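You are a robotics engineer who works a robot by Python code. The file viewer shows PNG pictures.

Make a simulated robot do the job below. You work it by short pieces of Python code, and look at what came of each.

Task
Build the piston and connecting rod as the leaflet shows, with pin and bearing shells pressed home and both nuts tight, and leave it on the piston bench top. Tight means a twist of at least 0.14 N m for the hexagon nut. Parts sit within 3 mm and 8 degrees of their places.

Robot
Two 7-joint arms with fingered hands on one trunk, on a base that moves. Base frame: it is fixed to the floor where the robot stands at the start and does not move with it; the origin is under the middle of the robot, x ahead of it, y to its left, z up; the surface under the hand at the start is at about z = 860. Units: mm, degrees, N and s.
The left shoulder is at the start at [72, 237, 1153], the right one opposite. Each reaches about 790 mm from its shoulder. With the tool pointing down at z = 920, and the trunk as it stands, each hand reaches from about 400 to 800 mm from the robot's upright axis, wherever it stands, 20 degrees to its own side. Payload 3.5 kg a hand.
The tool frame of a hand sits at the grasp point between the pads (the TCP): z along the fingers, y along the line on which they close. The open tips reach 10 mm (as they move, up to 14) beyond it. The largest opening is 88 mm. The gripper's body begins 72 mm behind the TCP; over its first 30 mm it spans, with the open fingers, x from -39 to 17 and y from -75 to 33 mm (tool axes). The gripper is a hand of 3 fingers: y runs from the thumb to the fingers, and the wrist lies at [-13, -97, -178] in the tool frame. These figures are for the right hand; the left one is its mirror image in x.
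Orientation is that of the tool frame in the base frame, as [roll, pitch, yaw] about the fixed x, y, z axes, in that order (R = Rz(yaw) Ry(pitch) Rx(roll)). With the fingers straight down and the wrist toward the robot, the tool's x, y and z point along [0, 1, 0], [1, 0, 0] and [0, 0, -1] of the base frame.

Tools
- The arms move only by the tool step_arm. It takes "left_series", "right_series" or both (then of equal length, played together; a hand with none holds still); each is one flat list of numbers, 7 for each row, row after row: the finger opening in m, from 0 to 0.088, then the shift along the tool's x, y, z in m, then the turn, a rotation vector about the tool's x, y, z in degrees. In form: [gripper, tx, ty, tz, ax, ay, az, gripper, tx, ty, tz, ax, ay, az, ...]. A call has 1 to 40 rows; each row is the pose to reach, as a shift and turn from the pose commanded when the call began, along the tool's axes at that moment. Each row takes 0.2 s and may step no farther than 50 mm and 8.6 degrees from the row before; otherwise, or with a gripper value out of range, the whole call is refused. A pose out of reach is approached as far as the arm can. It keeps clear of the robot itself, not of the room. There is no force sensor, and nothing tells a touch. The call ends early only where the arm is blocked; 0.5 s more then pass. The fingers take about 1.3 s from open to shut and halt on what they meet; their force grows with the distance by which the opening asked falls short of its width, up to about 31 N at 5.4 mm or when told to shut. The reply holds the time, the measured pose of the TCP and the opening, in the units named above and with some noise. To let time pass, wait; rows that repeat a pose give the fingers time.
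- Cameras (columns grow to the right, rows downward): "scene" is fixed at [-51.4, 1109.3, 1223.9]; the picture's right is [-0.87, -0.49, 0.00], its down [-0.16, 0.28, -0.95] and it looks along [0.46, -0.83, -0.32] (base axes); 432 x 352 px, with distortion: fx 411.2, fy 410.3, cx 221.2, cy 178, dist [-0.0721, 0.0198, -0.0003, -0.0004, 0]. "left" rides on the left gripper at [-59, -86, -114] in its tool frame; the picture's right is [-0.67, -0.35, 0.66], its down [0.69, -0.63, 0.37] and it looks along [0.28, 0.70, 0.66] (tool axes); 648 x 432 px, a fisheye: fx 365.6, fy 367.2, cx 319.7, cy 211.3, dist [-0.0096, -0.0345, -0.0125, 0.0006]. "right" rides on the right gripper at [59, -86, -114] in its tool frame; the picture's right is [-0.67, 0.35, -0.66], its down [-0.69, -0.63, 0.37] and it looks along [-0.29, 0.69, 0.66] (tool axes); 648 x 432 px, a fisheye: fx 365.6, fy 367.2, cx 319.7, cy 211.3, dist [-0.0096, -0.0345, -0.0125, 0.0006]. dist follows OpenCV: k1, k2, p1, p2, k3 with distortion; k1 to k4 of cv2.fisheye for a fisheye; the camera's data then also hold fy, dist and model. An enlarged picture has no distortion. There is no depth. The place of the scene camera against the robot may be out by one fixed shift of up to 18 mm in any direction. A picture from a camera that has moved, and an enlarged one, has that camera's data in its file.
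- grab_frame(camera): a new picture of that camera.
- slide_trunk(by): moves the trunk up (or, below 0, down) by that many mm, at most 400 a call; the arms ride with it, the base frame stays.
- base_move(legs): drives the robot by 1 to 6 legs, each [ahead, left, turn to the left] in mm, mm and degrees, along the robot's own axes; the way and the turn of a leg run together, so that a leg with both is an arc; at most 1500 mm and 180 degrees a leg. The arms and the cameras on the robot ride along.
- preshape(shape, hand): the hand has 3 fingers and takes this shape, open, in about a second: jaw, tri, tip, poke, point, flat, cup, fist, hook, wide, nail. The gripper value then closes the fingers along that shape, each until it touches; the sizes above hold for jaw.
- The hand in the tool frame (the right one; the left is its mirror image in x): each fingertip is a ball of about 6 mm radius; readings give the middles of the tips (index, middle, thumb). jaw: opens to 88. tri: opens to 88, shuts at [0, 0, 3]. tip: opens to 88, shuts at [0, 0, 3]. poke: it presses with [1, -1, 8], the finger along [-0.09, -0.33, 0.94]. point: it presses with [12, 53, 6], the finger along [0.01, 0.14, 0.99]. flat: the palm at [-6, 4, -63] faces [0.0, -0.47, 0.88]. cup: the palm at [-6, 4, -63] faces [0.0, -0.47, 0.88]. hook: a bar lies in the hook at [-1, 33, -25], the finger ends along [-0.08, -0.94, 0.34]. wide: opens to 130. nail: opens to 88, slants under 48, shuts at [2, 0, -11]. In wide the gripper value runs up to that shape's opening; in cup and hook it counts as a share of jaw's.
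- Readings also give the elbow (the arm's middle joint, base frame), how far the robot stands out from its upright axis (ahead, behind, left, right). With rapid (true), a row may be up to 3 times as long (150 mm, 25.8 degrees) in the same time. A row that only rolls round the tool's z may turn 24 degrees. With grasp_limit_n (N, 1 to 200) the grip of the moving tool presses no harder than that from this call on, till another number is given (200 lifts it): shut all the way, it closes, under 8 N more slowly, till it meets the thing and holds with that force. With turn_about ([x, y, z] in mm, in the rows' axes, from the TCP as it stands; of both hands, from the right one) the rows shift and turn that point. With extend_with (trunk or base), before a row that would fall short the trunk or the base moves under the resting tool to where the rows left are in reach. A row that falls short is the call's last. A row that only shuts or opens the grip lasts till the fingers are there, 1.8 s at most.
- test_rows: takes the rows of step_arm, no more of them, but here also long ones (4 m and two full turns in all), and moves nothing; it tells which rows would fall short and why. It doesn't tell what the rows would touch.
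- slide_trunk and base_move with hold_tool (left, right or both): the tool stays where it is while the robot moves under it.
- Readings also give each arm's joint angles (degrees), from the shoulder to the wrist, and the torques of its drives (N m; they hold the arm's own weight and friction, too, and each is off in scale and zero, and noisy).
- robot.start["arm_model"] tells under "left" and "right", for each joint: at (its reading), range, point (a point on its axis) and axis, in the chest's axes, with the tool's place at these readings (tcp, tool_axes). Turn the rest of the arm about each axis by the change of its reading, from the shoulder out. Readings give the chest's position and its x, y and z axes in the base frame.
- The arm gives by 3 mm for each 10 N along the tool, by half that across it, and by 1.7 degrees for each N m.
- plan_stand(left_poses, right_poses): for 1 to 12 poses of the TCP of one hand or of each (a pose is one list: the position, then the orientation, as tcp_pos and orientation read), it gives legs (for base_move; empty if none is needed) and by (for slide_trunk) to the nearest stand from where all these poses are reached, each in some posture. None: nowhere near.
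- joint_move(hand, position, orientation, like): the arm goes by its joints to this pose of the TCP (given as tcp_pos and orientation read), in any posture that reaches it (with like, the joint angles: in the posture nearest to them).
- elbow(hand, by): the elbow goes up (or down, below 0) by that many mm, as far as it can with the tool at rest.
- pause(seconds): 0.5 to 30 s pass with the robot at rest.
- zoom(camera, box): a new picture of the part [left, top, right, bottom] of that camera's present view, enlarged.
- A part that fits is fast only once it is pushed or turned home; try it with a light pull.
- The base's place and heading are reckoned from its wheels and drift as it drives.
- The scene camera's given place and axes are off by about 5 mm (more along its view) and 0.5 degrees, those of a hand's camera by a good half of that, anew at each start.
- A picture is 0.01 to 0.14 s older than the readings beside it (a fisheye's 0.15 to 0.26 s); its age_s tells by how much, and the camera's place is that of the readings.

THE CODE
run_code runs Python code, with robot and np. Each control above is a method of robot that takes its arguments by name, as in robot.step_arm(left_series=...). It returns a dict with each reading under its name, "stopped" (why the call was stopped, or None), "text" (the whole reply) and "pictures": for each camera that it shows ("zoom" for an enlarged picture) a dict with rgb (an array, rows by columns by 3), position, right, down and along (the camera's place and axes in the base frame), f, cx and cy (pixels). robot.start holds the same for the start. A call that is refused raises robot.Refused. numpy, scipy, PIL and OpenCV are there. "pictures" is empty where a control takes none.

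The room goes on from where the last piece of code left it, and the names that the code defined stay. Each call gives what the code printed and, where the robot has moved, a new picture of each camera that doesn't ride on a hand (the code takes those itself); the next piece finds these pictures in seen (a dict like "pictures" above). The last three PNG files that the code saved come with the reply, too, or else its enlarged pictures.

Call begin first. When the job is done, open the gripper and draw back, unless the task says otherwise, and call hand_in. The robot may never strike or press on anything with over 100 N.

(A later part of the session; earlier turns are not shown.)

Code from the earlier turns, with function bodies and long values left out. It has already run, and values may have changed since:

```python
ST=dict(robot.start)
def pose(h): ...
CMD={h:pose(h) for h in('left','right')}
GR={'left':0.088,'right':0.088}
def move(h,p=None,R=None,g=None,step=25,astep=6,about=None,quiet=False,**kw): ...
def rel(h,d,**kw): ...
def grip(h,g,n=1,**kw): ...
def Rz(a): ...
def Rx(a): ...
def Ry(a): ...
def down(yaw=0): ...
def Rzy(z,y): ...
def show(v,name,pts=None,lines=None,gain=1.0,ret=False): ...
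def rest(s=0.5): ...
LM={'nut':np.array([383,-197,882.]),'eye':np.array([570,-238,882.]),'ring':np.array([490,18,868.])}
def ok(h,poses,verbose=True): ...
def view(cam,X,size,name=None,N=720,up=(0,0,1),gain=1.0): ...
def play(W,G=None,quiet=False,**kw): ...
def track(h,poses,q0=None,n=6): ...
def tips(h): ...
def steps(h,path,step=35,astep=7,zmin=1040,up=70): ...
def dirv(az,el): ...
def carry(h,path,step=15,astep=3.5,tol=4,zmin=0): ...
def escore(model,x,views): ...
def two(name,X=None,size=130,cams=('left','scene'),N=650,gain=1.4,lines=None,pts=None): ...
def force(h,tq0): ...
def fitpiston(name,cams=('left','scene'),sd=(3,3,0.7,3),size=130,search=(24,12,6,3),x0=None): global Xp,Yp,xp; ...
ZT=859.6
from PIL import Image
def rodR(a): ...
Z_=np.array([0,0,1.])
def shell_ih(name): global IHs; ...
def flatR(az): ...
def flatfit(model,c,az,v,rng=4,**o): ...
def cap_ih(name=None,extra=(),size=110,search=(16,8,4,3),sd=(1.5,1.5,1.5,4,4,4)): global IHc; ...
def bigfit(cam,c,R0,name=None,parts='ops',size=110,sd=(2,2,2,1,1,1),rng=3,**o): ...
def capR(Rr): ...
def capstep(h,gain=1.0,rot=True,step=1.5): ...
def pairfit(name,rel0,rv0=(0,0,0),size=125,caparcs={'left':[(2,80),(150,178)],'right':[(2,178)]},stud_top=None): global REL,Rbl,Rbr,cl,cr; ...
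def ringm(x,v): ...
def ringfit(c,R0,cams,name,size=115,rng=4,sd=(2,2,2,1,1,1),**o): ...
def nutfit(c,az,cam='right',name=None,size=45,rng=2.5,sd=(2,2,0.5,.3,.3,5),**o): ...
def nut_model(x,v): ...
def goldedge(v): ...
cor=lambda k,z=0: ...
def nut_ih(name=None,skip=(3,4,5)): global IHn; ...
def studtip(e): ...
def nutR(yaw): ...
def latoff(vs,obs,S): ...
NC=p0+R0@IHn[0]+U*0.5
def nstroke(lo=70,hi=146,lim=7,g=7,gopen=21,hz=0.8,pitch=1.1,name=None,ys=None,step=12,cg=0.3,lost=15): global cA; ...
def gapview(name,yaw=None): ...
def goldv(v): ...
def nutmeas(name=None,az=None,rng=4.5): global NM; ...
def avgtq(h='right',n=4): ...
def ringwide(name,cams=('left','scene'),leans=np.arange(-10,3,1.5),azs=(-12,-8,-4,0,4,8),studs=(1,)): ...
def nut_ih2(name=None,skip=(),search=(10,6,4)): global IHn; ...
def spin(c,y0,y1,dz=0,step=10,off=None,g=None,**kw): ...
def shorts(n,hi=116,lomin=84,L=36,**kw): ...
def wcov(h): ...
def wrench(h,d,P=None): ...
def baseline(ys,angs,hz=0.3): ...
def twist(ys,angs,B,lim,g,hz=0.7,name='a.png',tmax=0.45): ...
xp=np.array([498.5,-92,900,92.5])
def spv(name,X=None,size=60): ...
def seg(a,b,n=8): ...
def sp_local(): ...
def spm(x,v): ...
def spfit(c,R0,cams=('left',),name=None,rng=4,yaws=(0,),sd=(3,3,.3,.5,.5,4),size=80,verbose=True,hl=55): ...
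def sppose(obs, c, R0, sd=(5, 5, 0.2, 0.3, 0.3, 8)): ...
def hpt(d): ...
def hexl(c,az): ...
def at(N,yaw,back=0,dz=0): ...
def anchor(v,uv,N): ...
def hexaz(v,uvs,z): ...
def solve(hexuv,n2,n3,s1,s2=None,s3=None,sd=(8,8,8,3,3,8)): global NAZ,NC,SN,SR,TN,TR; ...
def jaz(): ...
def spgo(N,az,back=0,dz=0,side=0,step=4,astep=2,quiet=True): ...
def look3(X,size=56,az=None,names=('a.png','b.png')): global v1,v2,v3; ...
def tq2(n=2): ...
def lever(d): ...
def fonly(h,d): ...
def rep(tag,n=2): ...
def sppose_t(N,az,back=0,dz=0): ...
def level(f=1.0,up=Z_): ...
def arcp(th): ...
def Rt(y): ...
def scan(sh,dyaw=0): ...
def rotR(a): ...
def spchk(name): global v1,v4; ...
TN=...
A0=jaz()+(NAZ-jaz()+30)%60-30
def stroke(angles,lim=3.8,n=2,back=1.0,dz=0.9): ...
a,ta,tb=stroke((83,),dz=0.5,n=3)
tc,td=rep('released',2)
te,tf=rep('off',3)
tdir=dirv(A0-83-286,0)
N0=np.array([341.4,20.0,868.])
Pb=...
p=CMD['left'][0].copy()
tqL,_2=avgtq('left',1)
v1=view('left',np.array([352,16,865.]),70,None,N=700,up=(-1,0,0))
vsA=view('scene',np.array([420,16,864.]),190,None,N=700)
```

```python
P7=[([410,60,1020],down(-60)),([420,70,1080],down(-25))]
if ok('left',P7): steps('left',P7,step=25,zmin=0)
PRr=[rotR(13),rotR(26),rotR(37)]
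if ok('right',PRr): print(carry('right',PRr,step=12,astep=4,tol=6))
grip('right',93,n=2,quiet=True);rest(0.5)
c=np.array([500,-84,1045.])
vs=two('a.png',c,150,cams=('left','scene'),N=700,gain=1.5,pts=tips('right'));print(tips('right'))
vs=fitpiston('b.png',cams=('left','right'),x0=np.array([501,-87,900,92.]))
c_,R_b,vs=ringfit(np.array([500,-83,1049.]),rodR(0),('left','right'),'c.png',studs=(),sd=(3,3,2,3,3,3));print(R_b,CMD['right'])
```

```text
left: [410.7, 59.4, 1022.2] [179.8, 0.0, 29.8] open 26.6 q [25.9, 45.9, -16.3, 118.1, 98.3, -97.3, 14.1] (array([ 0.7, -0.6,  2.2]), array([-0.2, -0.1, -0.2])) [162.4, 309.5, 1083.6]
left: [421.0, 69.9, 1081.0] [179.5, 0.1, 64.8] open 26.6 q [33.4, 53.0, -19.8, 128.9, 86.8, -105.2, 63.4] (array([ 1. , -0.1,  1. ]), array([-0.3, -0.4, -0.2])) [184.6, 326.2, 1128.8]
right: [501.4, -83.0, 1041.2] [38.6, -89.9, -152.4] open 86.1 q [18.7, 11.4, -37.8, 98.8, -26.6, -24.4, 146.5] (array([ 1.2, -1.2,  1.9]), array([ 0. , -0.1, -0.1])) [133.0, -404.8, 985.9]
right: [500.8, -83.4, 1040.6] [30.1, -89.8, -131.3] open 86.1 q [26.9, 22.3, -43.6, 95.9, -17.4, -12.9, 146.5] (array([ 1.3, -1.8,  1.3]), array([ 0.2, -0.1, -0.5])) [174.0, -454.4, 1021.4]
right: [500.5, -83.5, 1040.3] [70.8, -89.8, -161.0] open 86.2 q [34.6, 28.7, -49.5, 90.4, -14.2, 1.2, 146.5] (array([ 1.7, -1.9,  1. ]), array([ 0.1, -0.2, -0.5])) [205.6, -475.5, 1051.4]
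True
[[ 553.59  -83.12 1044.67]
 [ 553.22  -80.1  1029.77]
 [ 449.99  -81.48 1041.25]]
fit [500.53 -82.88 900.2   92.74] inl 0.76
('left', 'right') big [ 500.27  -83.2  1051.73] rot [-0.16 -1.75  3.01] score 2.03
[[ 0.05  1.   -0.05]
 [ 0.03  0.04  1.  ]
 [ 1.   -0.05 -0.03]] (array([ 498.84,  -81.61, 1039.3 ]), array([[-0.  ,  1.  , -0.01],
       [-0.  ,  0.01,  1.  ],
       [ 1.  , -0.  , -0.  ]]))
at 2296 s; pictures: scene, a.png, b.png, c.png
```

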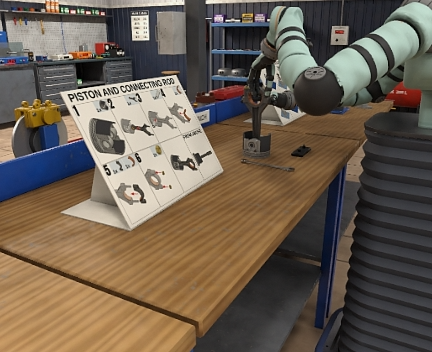

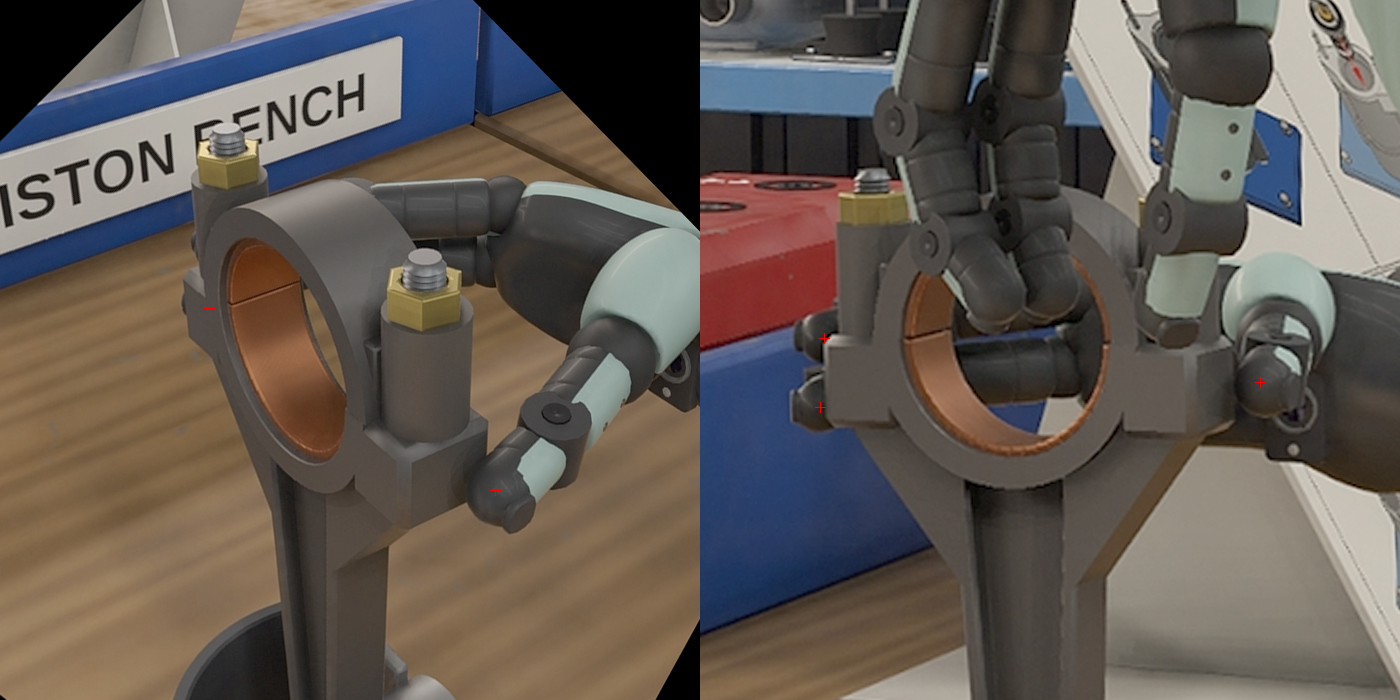

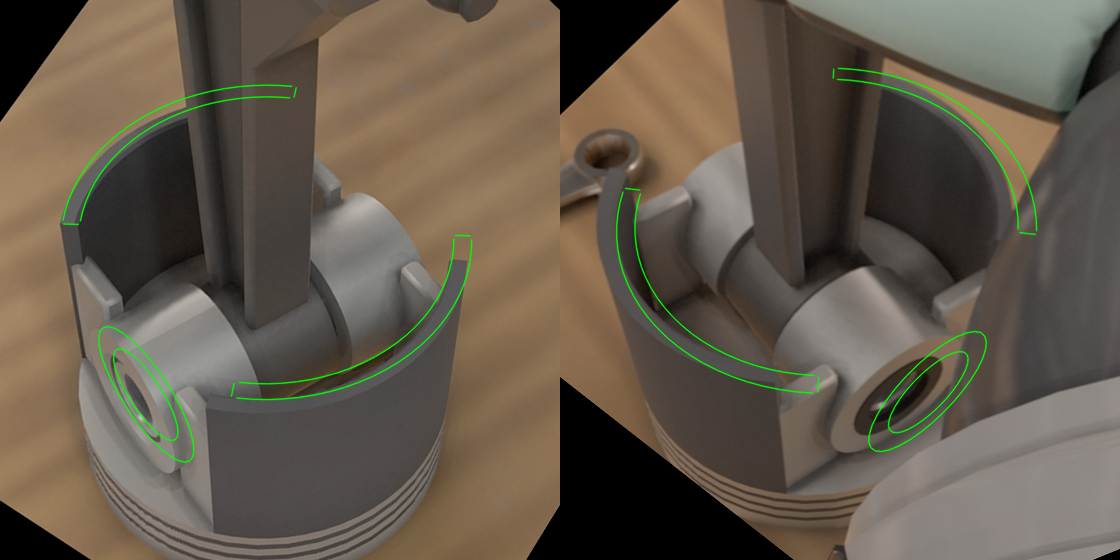

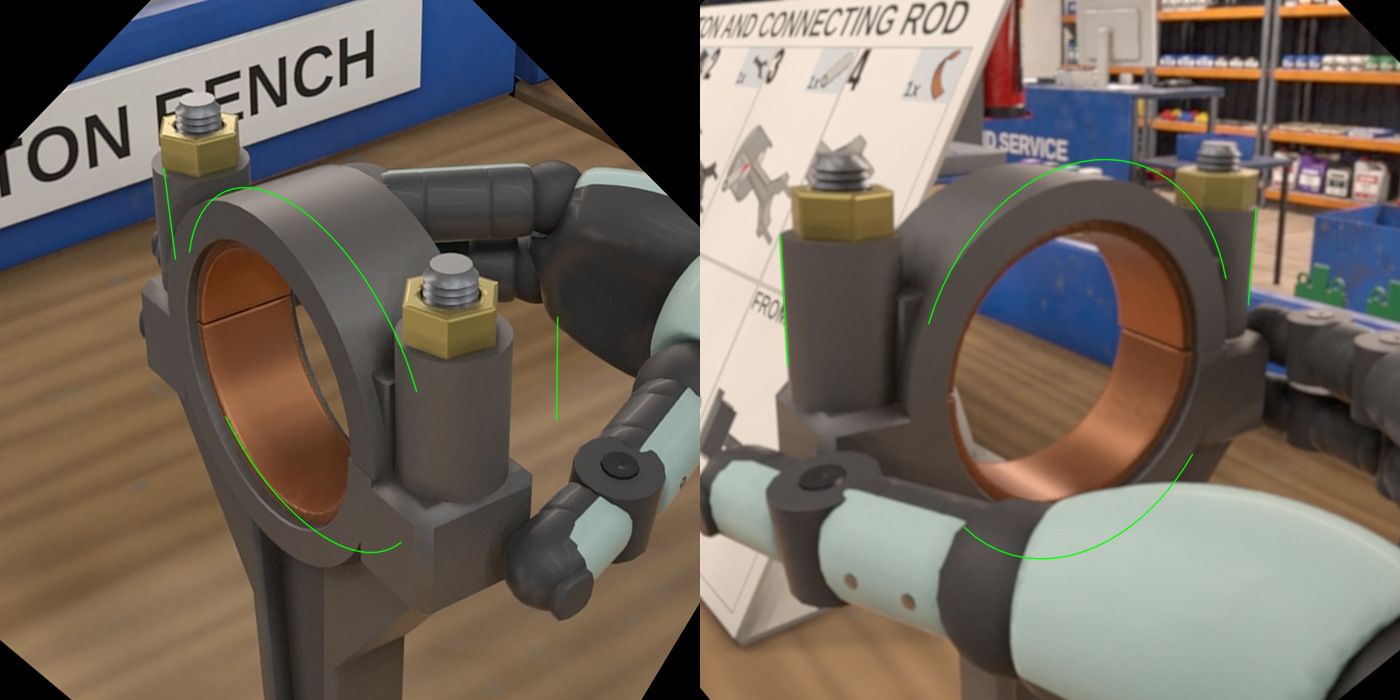

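```python
vs=fitpiston('b.png',cams=('left','right'),x0=np.array([500,-77,900,89.]))
best=None;vsr=[view(cm,np.array([501,-75,1052.]),125,None,N=700) for cm in('left','right')]
for dz in (-8,-5,-2,1,4):
    R0=Rz(dz)@rodR(0)
    for v in vsr: v['R0']=R0;v['studs']=()
    for dx in np.arange(-4,6,1.5):
        for dy in np.arange(-6,7,1.5):
            cc_=np.array([501+dx,-75+dy,1049.3]);s=escore(ringm,np.r_[cc_,0,0,0],vsr)
            if best is None or s>best[0]: best=(s,cc_,R0,dz)
print(best[0],best[1],best[3])
cl,R_b,vs=ringfit(best[1],best[2],('left','right'),'c.png',studs=(),sd=(2,2,2,2,2,2),rng=1.4);print(R_b)
```

```text
fit [497.94 -79.41 900.69  87.58] inl 0.7
2.3079528320909226 [ 503.   -78.  1049.3] 1
('left', 'right') big [ 502.95  -78.62 1048.55] rot [ 0.02 -0.46  0.8 ] score 2.87
[[ 0.01  1.    0.02]
 [ 0.01 -0.02  1.  ]
 [ 1.   -0.01 -0.01]]
at 2296 s; pictures: b.png, c.png
```

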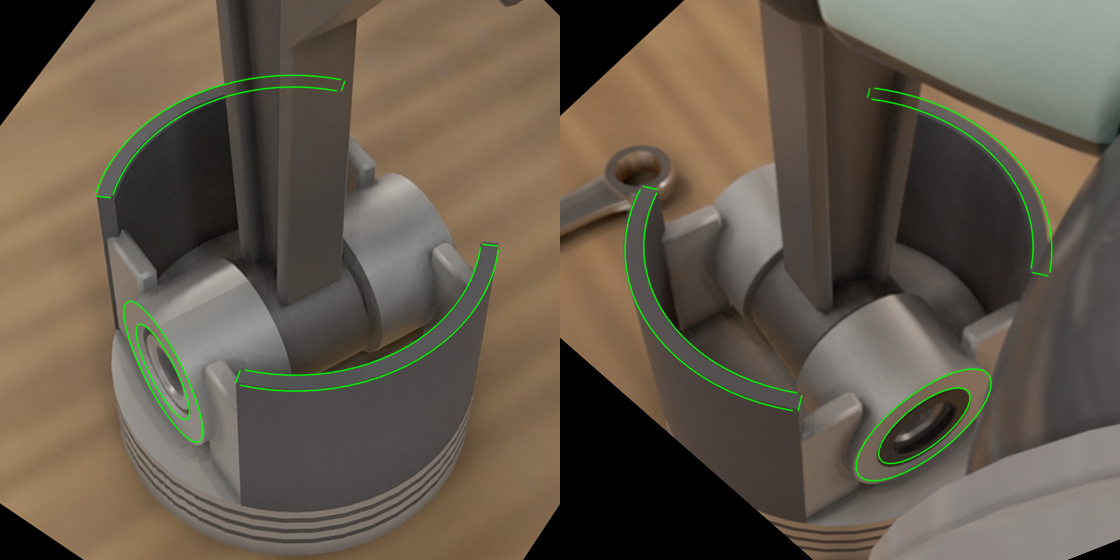

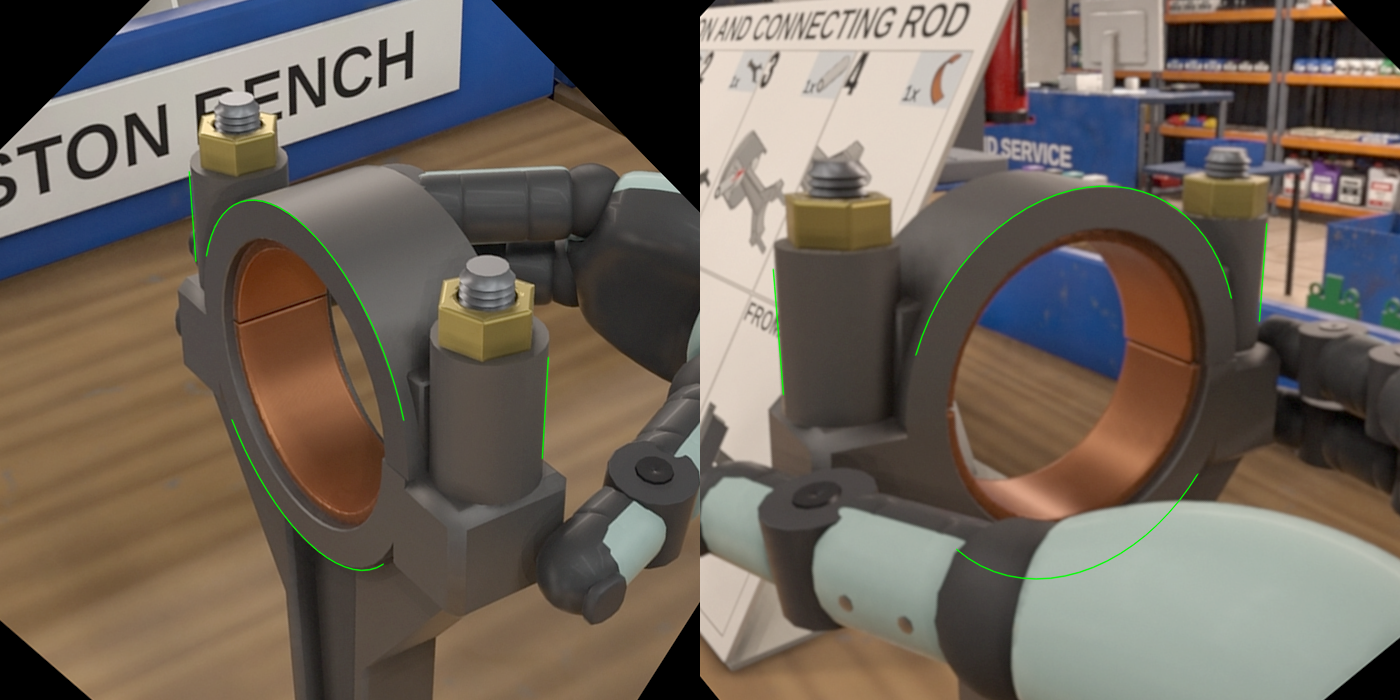

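```python
p,R=CMD['right'];Rn=Rz(-2)@R
move('right',p+np.array([0,6,0]),Rn,step=2,astep=1);rest(0.5);print(tips('right'))
vs=two('a.png',c,150,cams=('left','right'),N=700,gain=1.5,pts=tips('right'))
RB=Rzy([0,1,0],[1,0,0]);PS1=np.array([528,-303,1039.3])
def tipp(P0,R0,th,edge):
    Q=Rx(-th);return (edge+Q@(P0-edge),Q@R0)
E1=np.array([528,-303+44-1,ZT])
plan=[(CMD['right'][0]+Z_*5,Rn),(PS1+Z_*5,RB),(PS1,RB)]+[tipp(PS1,RB,t,E1) for t in(20,40,60,80,95)]
track('right',plan);print(ok('right',plan))
```

```text
right: [499.0, -76.9, 1040.3] [116.0, -90.0, 152.5] open 91.6 q [34.0, 27.2, -49.1, 90.7, -14.0, -1.4, 146.2] err (array([ 0.2, -1.3,  1. ]), array([-0. , -0. ,  0.2]))
[[ 552.75  -79.51 1044.7 ]
 [ 550.36  -75.44 1031.5 ]
 [ 450.97  -73.54 1040.8 ]]
   right [ 499.  -76. 1044.] [ 34.  27. -48.  91.  18.  -3. 114.] 0.0 elbow [ 207. -466. 1042.] wrist [ 397. -251. 1032.]
   right [ 528. -303. 1044.] [ 51.  62. -79.  83.  35.  42. 106.] 0.0 elbow [ 218. -594. 1188.] wrist [ 431. -481. 1032.]
   right [ 528. -303. 1039.] [ 51.  62. -79.  83.  35.  43. 106.] 0.0 elbow [ 218. -592. 1185.] wrist [ 431. -481. 1027.]
   right [ 528. -239. 1043.] [ 58.  62. -79.  96.  53.   9.  96.] 0.0 elbow [ 237. -585. 1212.] wrist [ 431. -410. 1092.]
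   right [ 528. -177. 1025.] [ 49.  48. -56. 100.  58. -36.  92.] 0.0 elbow [ 248. -542. 1146.] wrist [ 431. -322. 1130.]
   right [ 528. -126.  987.] [ 52.  31. -54.  94.  52. -66.  96.] 0.0 elbow [ 275. -466. 1116.] wrist [ 431. -226. 1134.]
   right [528. -90. 933.] [ 56.  16. -59.  80.  47. -83.  97.] 0.0 elbow [ 289. -383. 1108.] wrist [ 431. -134. 1106.]
   right [528. -77. 887.] [ 60.   5. -65.  62.  44. -88.  96.] 0.0 elbow [ 288. -319. 1112.] wrist [ 431.  -74. 1065.]
True
at 2299 s; pictures: scene, a.png
```

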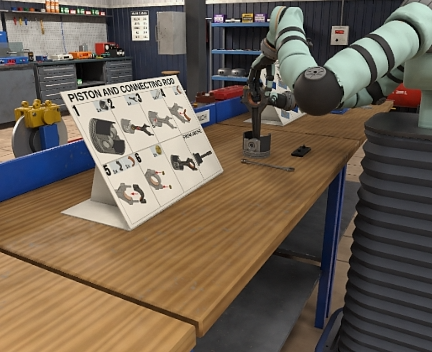

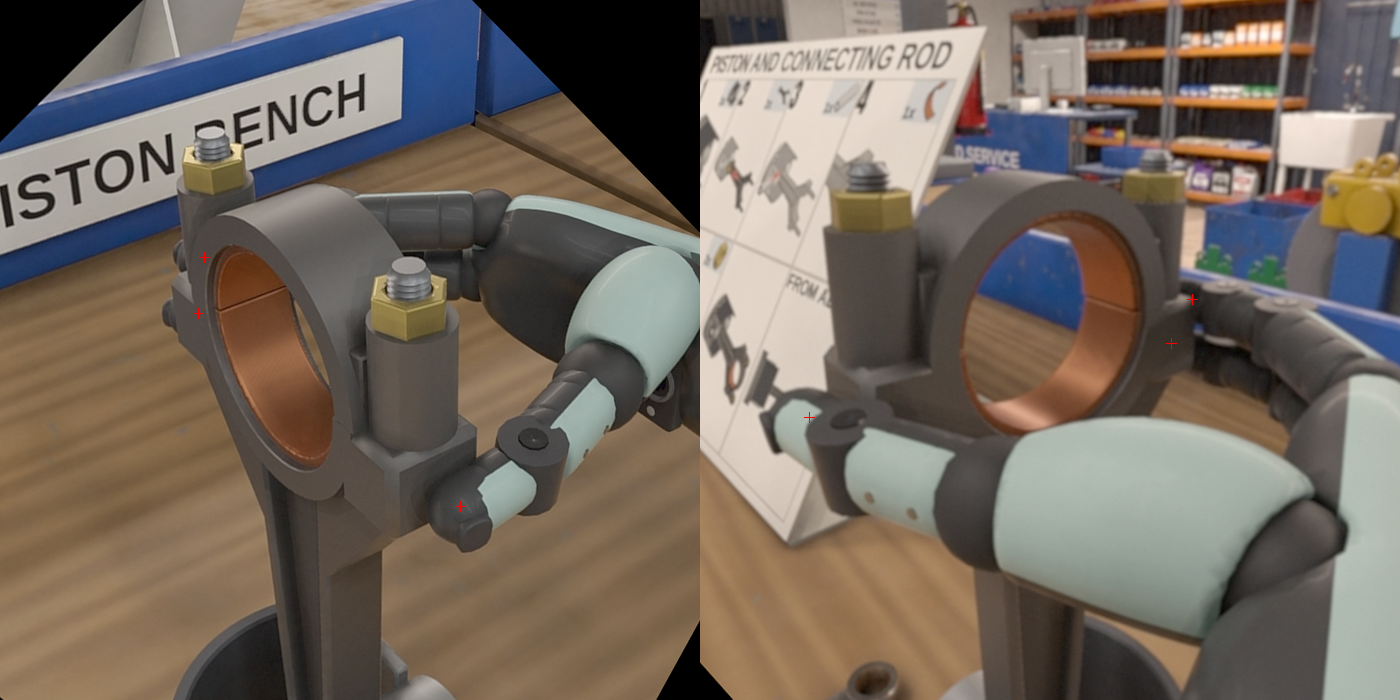

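```python
cl,R_b,vs=ringfit(np.array([502,-75.5,1048.6]),R_b,('left','right'),None,studs=(),sd=(2,2,2,2,2,2),rng=2.1)
rel('right',[0,2.5,0],step=2,quiet=True);tqR,_2=avgtq('right',2)
grip('right',70,n=2,grasp_limit_n=25);rest(0.5);print(tips('right'))
cl,R_b,vs=ringfit(cl+[-1,1,0],R_b,('left','right'),None,studs=(),sd=(2,2,2,2,2,2),rng=2.8)
t,R=pose('right');print('big end in tool',R.T@(cl-t))
PH=CMD['right'][0].copy()
for dz in (3,6,9):
    move('right',PH+Z_*dz,step=1.5,quiet=True);rest(0.5);print(dz,force('right',tqR),ST['right_tcp_pos'],ST['right_opening'])
cl2,R_b2,vs=ringfit(cl+Z_*4,R_b,('left','right'),'c.png',studs=(),sd=(2,2,2,2,2,2),rng=3.5)
t,R=pose('right');print('big end in tool',R.T@(cl2-t))
view('scene',np.array([500,-78,890.]),140,'a.png',N=700,gain=1.4);
```

```text
('left', 'right') big [ 502.51  -75.24 1048.72] rot [-0.08 -1.29 -0.77] score 2.76
right: [499.6, -75.0, 1038.9] [62.2, -89.9, -153.6] open 86.3 q [34.0, 26.9, -49.1, 90.6, -14.0, -1.5, 146.1] err (array([ 0.8, -1.9, -0.4]), array([ 0. , -0.1,  0.3]))
[[ 551.6   -75.37 1043.78]
 [ 551.27  -73.25 1029.38]
 [ 453.08  -71.26 1039.43]]
('left', 'right') big [ 502.    -73.93 1049.83] rot [ 0.72 -0.2   2.49] score 2.04
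big end in tool [10.82  2.29  1.14]
3 [ 1.9  -0.66  7.67] [498.8, -73.9, 1041.6] 86.4
6 [-0.74 -2.07 11.51] [501.1, -74.5, 1045.3] 86.8
9 [-0.4  -2.49 11.98] [500.6, -73.2, 1045.2] 86.7
('left', 'right') big [ 501.74  -73.43 1054.47] rot [ 0.3  -0.97  1.7 ] score 2.01
big end in tool [ 9.27  1.15 -0.19]
at 2306 s; pictures: scene, c.png, a.png
```

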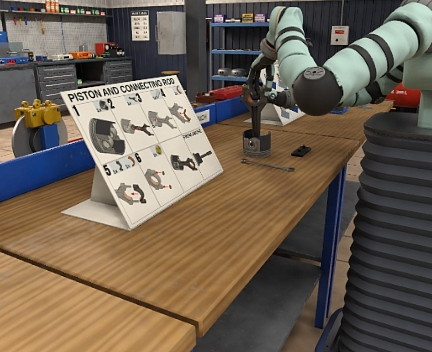

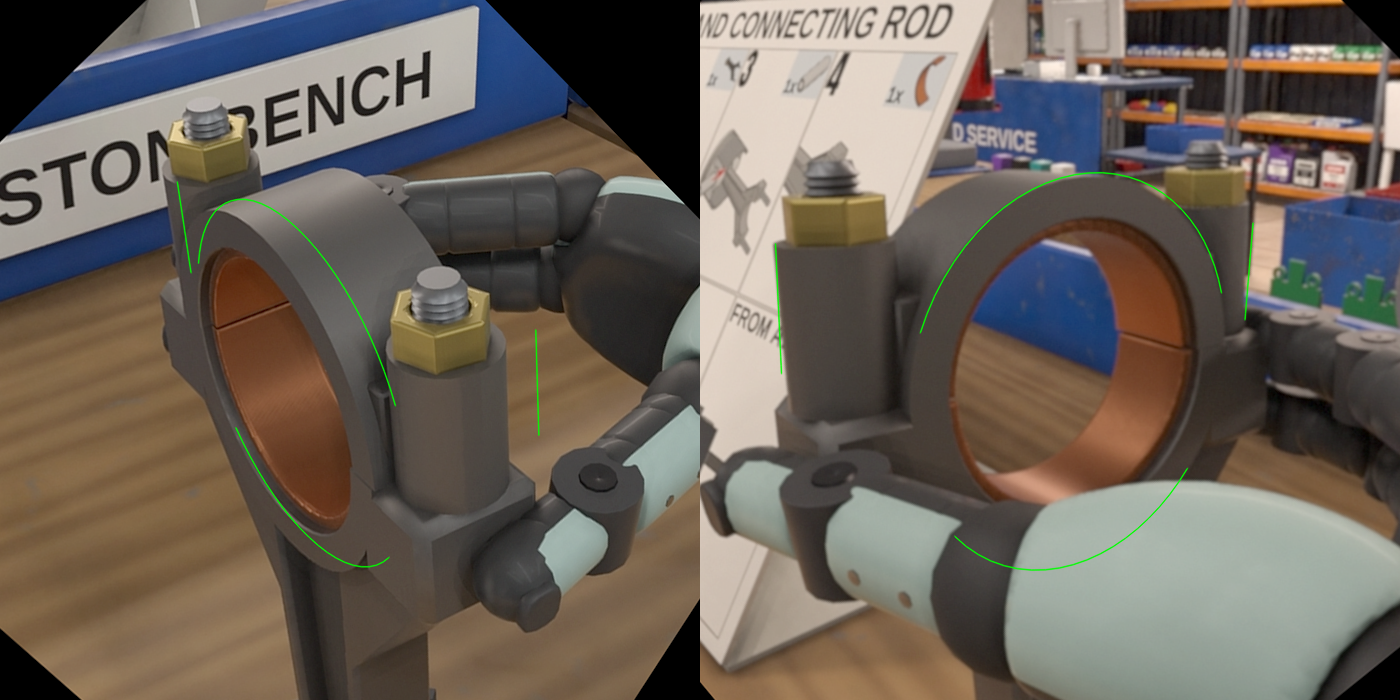

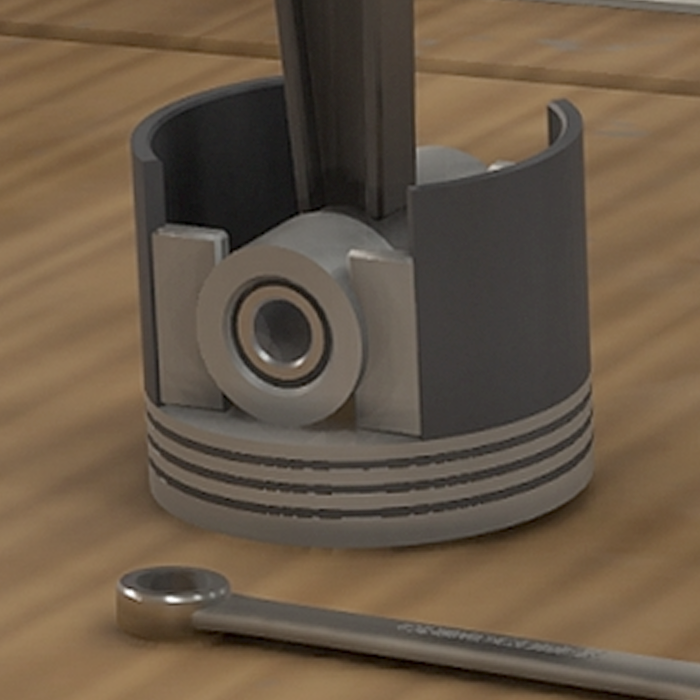

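```python
p,Rn=CMD['right'];zc=PH[2]+10.5
pl=[(np.array([p[0]+2,p[1]-12,zc]),Rn),(np.array([512,-170,zc]),Rn),(np.array([527,-290,zc]),RB),(np.array([528,-303,zc]),RB)]
if ok('right',pl):
    print(carry('right',pl[:1],step=4,tol=5) and carry('right',pl[1:3],step=9,astep=2,tol=5) and carry('right',pl[3:],step=4,tol=5))
    tqU,_2=avgtq('right',1)
    for dz in (7,4,2,0.5):
        move('right',[528,-303,PH[2]+dz],step=1.5,quiet=True);rest(0.5);F=force('right',tqU);print(dz,F,ST['right_opening'])
        if F[2]<-10.5: break
    grip('right',93,n=2,quiet=True);rest(0.5)
    c=np.array([528,-301,1045.])
    vs=two('a.png',c,150,cams=('right','scene'),N=700,gain=1.5,pts=tips('right'));print(tips('right'))
```

```text
right: [501.2, -85.6, 1050.2] [-7.1, -89.9, -84.5] open 86.7 q [34.7, 29.6, -49.3, 93.0, -12.0, -2.3, 146.8] (array([ 0.4, -0.5,  0.4]), array([0.1, 0. , 0.1])) [210.2, -478.2, 1051.9]
right: [513.4, -171.2, 1050.3] [-7.1, -89.9, -84.5] open 86.3 q [32.4, 41.0, -46.5, 93.9, -9.7, 8.3, 145.2] (array([ 1.4, -1.2,  0.5]), array([0.1, 0. , 0.1])) [189.7, -533.2, 1075.6]
right: [527.5, -291.1, 1049.9] [69.2, -89.6, -159.2] open 86.3 q [30.2, 52.4, -42.1, 85.6, -14.5, 30.7, 145.2] (array([ 0.5, -1.1,  0.1]), array([ 0.1, -0.4,  0. ])) [172.8, -581.2, 1109.1]
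right: [529.0, -304.8, 1051.2] [69.2, -89.6, -159.2] open 86.3 q [30.0, 53.5, -41.9, 84.3, -14.5, 33.1, 144.7] (array([ 1. , -1.8,  1.4]), array([ 0.1, -0.4,  0. ])) [171.1, -585.9, 1112.5]
True
7 [ 0.01  0.66 -0.98] 86.3
4 [-0.19  0.67 -2.2 ] 86.2
2 [-0.79  1.8  -6.68] 86.2
0.5 [ 0.02  2.13 -9.06] 87.3
[[ 584.97 -306.1  1046.3 ]
 [ 581.46 -302.41 1031.27]
 [ 476.5  -302.98 1040.35]]
at 2322 s; pictures: scene, a.png
```

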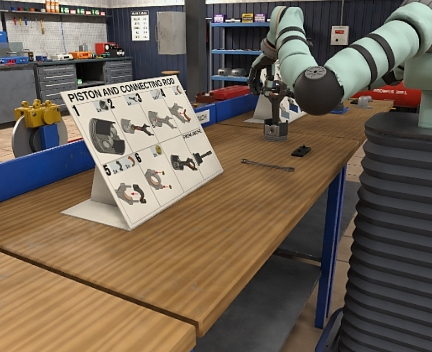

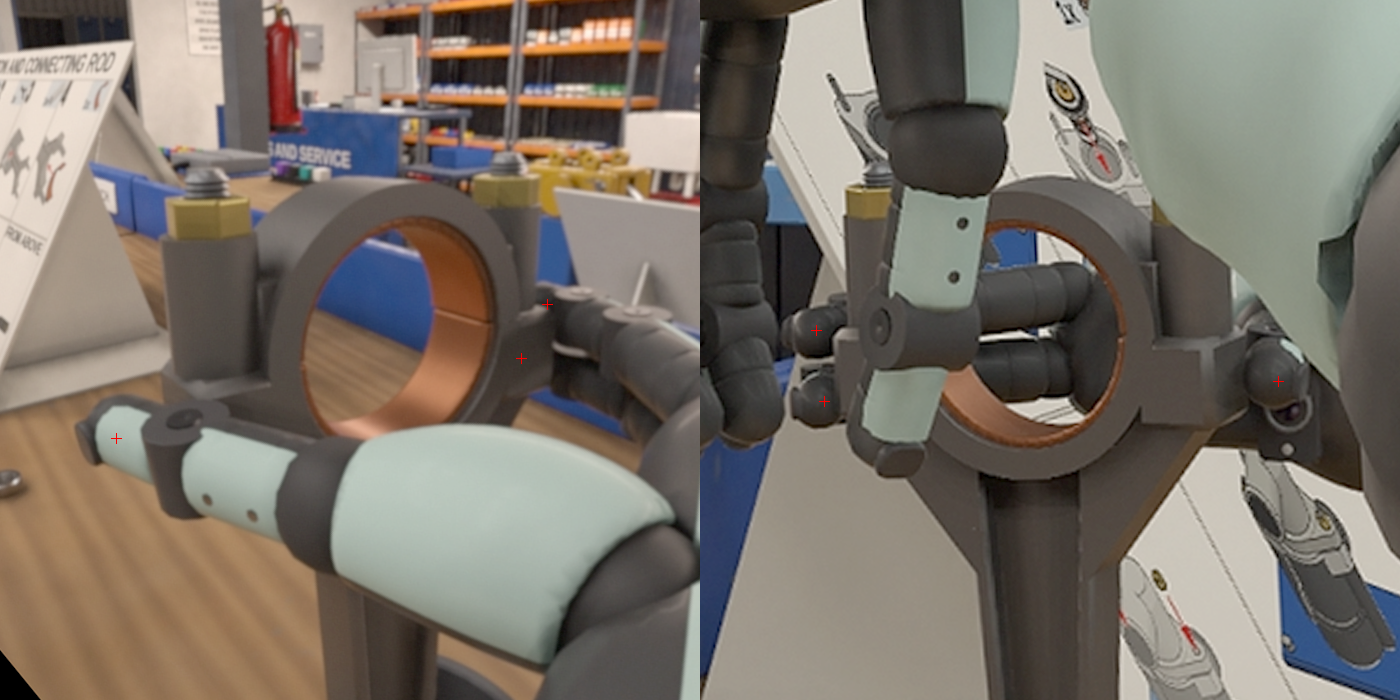

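```python
P7=[([420,80,1170],down(-60))]
if ok('left',P7): steps('left',P7,step=25,zmin=0)
rest(0.5)
def bigsearch(c0,cams,name,azs=(-8,-5,-2,1,4),leans=(0,)):
    best=None;vsr=[view(cm,c0+Z_*3,125,None,N=700) for cm in cams]
    for dz in azs:
      for ln in leans:
        R0=Rz(dz)@Ry(ln)@np.array([[0,1,0],[0,0,1],[1,0,0.]])
        for v in vsr: v['R0']=R0;v['studs']=()
        for dx in np.arange(-6,6.1,1.5):
            for dy in np.arange(-7.5,7.6,1.5):
                q=c0+[dx,dy,0];s=escore(ringm,np.r_[q,0,0,0],vsr)
                if best is None or s>best[0]: best=(s,q,R0,dz)
    print(best[0],best[1],best[3]);return ringfit(best[1],best[2],cams,name,studs=(),sd=(2,2,2,2,2,2),rng=1.4)
cl,R_b,vs=bigsearch(np.array([531,-299,1048.8]),('right','scene'),'c.png');print(R_b,tips('right'))
vs=fitpiston('b.png',cams=('right','scene'),x0=np.array([526,-297,900,88.]))
```

```text
left: [420.2, 80.3, 1171.4] [-179.9, 0.0, 29.9] open 26.6 q [45.0, 57.6, -12.1, 115.8, 123.4, -109.1, 28.5] (array([0.2, 0.3, 1.4]), array([ 0.1,  0. , -0.1])) [214.0, 332.7, 1184.6]
2.214312519963788 [ 534.  -303.5 1048.8] -2
('right', 'scene') big [ 534.15 -305.23 1049.05] rot [ 0.73 -3.69  0.96] score 2.69
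[[ 0.02  1.    0.02]
 [ 0.06 -0.02  1.  ]
 [ 1.   -0.02 -0.06]] [[ 582.28 -305.41 1044.95]
 [ 580.65 -300.98 1030.35]
 [ 482.89 -300.11 1042.4 ]]
fit [ 526.84 -304.62  901.88   90.69] inl 0.76
at 2325 s; pictures: scene, c.png, b.png
```

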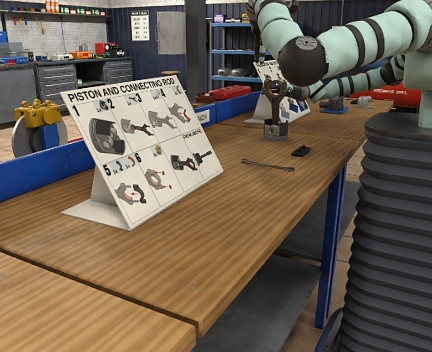

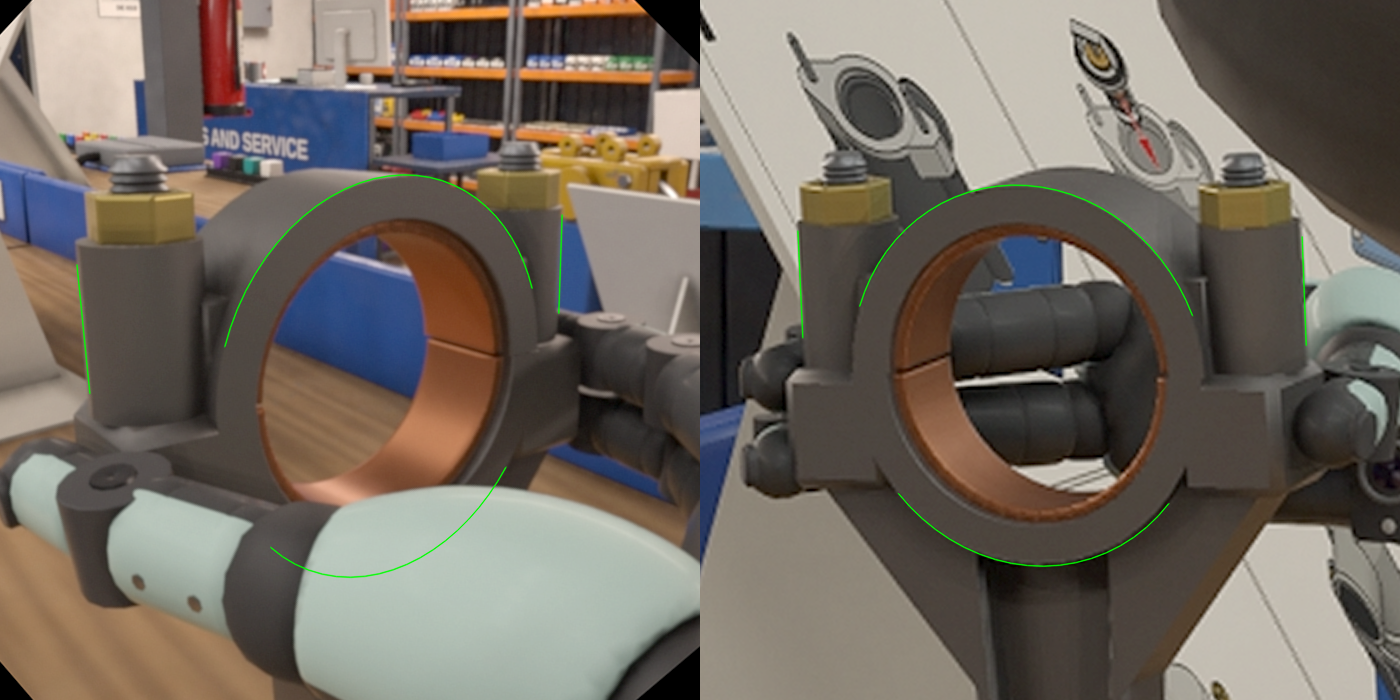

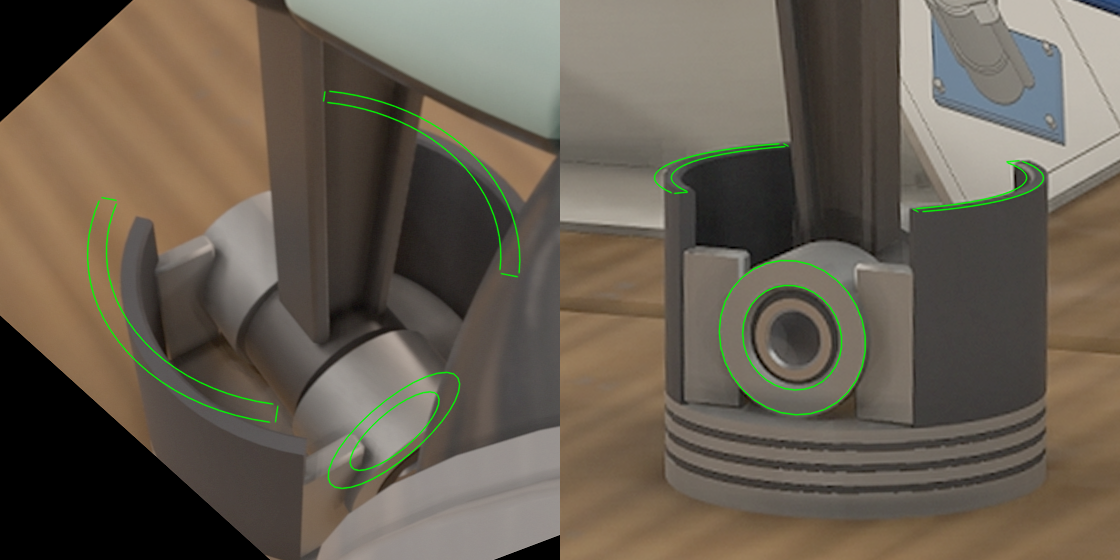

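```python
vs=fitpiston('b.png',cams=('right','scene'),x0=np.array([529,-314,900,90.]))
p,R=CMD['right'];P0=np.array([xp[0]-0.7,p[1],PH[2]]);move('right',P0,R,step=1.5,quiet=True)
grip('right',70,n=2,grasp_limit_n=25);tqR,_2=avgtq('right',2)
E1=np.array([P0[0],xp[1]+43.5+1,ZT-0.8]);d0=P0-E1;R00=np.hypot(d0[1],d0[2]);ps0=np.degrees(np.arctan2(d0[1],d0[2]));print(R00,ps0)
def tipw(a):
    s=np.clip((a-25)/30,0,1);rr=R00+3.5*s-0.4*min(a/5,1);ps=np.radians(ps0+a)
    return (E1+np.array([0,np.sin(ps),np.cos(ps)])*rr,Rx(-(a-2.5*s))@R)
plan=[tipw(a) for a in range(5,101,5)]
print(ok('right',plan),plan[-1][0])
```

```text
fit [ 529.21 -314.35  900.32   87.54] inl 0.75
right: [529.2, -302.8, 1041.0] [84.2, -89.8, -174.2] open 88.5 q [30.0, 52.3, -42.2, 82.4, -14.8, 34.3, 143.4] err (array([0.7, 0.2, 1.7]), array([ 0. , -0.2, -0. ]))
183.51852516672892 -10.406199658882537
True [528.51 -83.24 860.12]
at 2327 s; pictures: scene, b.png
```

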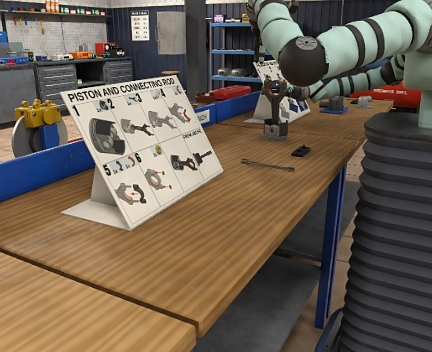

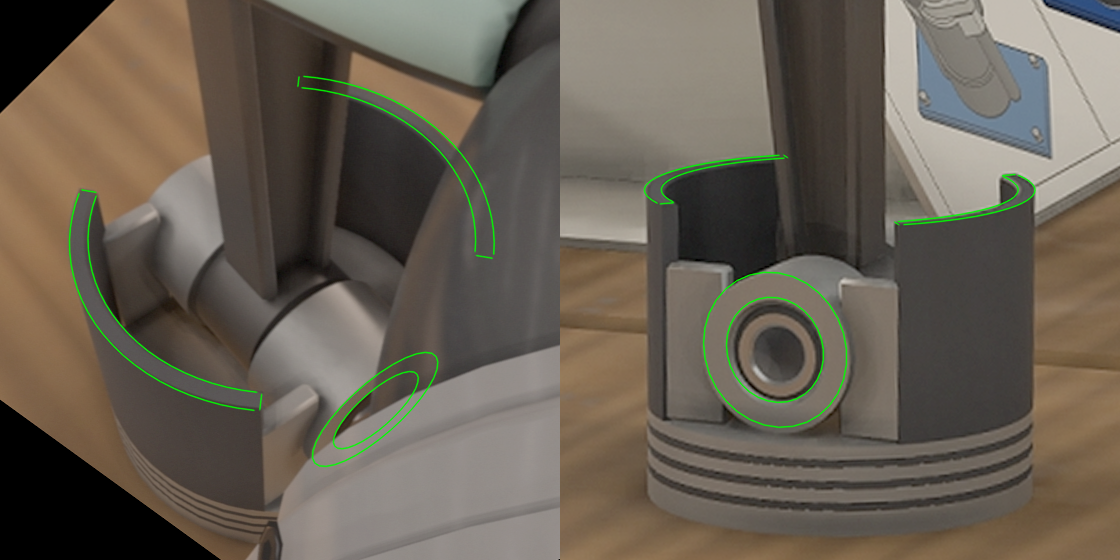

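```python
Qz=Rz(-2.3);R=CMD['right'][1]
E1=P0+Qz@(E1-P0)
def tipw(a):
    s=np.clip((a-25)/30,0,1);rr=R00+3.5*s-0.4*min(a/5,1);ps=np.radians(ps0+a)
    return (E1+Qz@np.array([0,np.sin(ps),np.cos(ps)])*rr,Qz@Rx(-(a-2.5*s))@Rz(2.3*(1-min(a/20,1)))@R)
def tipto(a0,a1):
    W=[tipw(a) for a in np.linspace(a0,a1,int(np.ceil(abs(a1-a0)/2.5))+1)[1:]]
    if not ok('right',W[1::2] or W): return None
    r=play({'right':W},{'right':[GR['right']]*len(W)});return r
tipto(0,15);rest(0.5);print(force('right',tqR))
tipto(15,35);rest(0.5)
def look2(name,X,size): 
    return two(name,X,size,cams=('left','scene'),N=700,gain=1.5)
look2('a.png',np.array([528,-240,950.]),300)
two('b.png',CMD['right'][0],140,cams=('right','scene'),N=700,gain=1.5,pts=tips('right'));
```

```text
right: [531.0, -256.2, 1041.6] [-178.7, -75.0, 87.0] open 88.7 q [42.1, 58.7, -57.5, 94.1, -14.3, 10.2, 155.8] err (array([ 0.6, -1. ,  0.3]), array([0. , 0.2, 0. ]))
[ 3.94  0.17 -3.6 ]
right: [532.9, -191.1, 1027.4] [-179.9, -55.6, 87.5] open 88.5 q [68.6, 56.9, -86.3, 100.3, 12.8, -16.0, 148.1] err (array([-0. ,  2.1,  1. ]), array([-0.2,  0.1, -0.1]))
at 2332 s; pictures: scene, a.png, b.png
```

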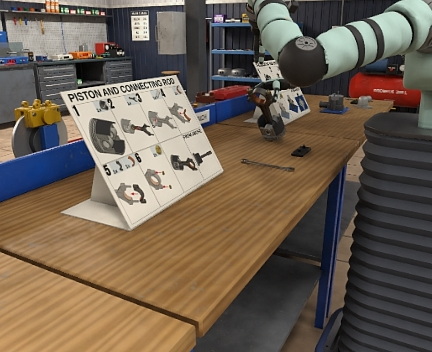

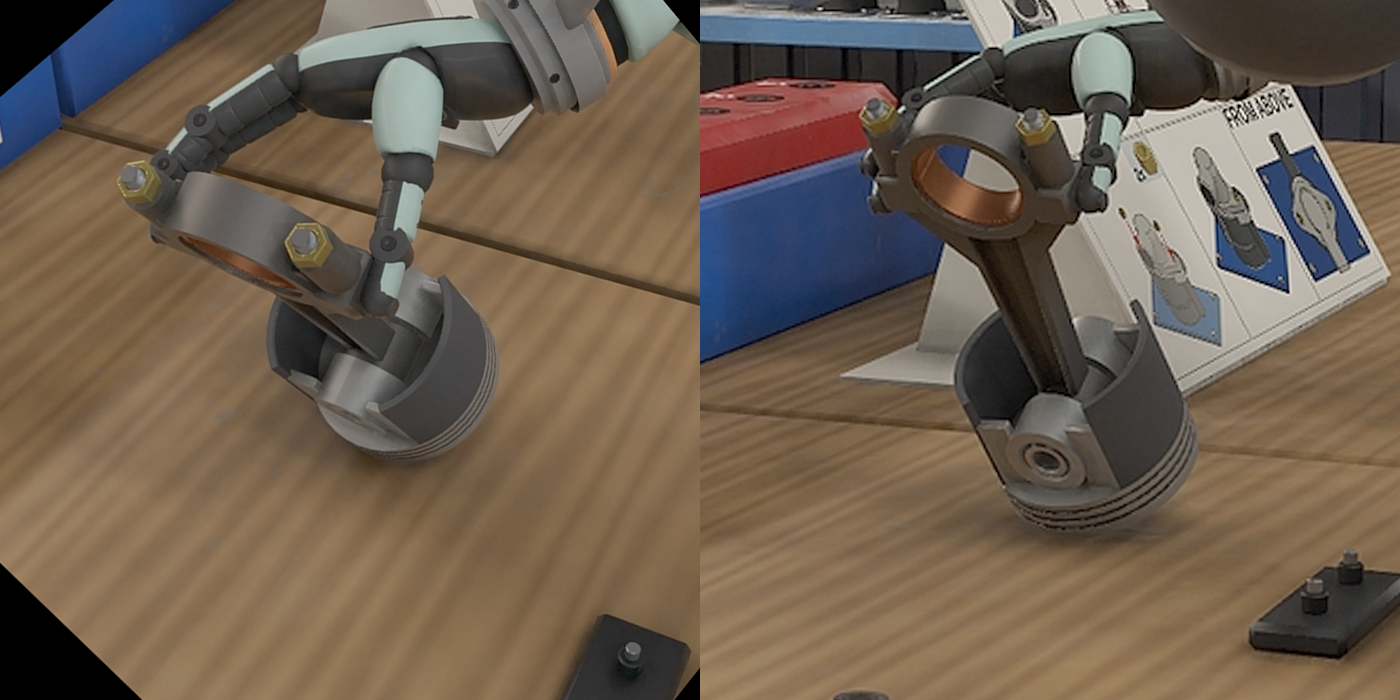

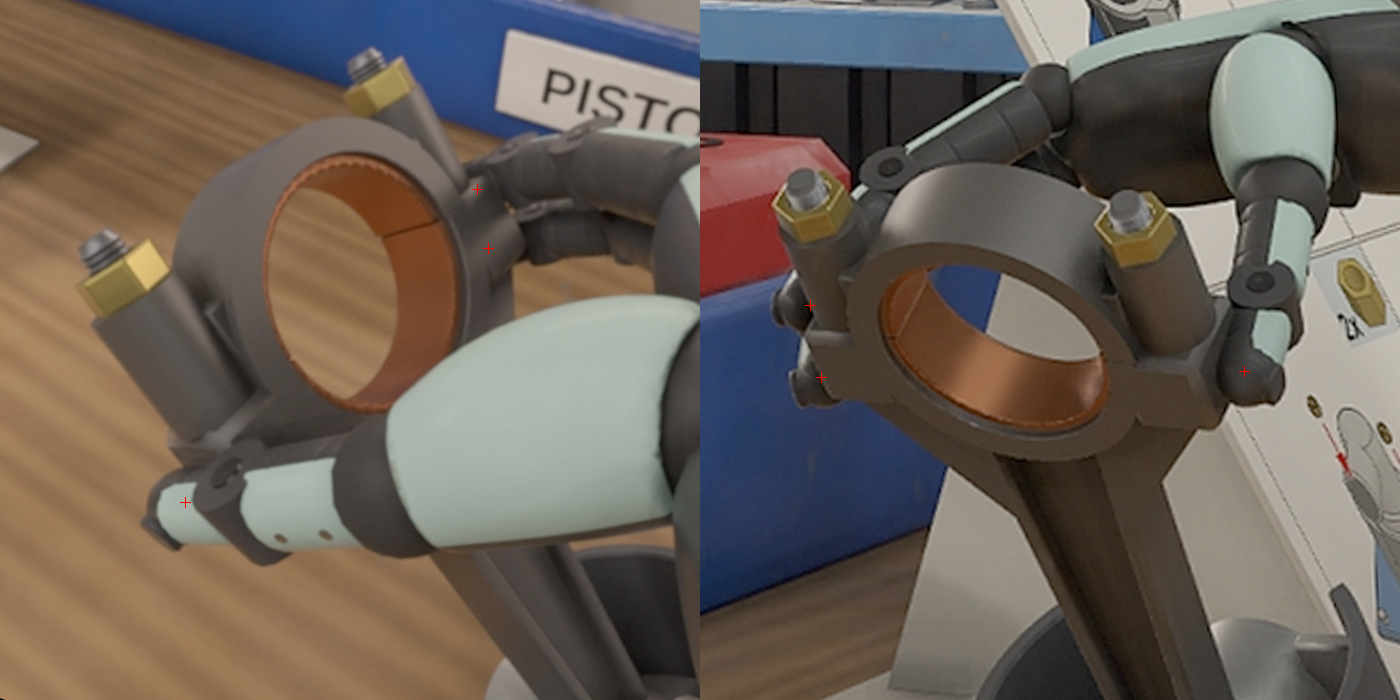

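```python
tipto(35,70);rest(0.5)
look2('a.png',np.array([530,-200,910.]),320)
two('b.png',CMD['right'][0],140,cams=('right','scene'),N=700,gain=1.5,pts=tips('right'));
```

```text
right: [538.1, -107.3, 953.9] [179.8, -22.6, 88.0] open 87.8 q [93.9, 28.7, -113.3, 87.7, 48.0, -41.2, 140.5] err (array([1.8, 1.8, 0.6]), array([ 0.1, -0.2,  0.2]))
at 2336 s; pictures: scene, a.png, b.png
```

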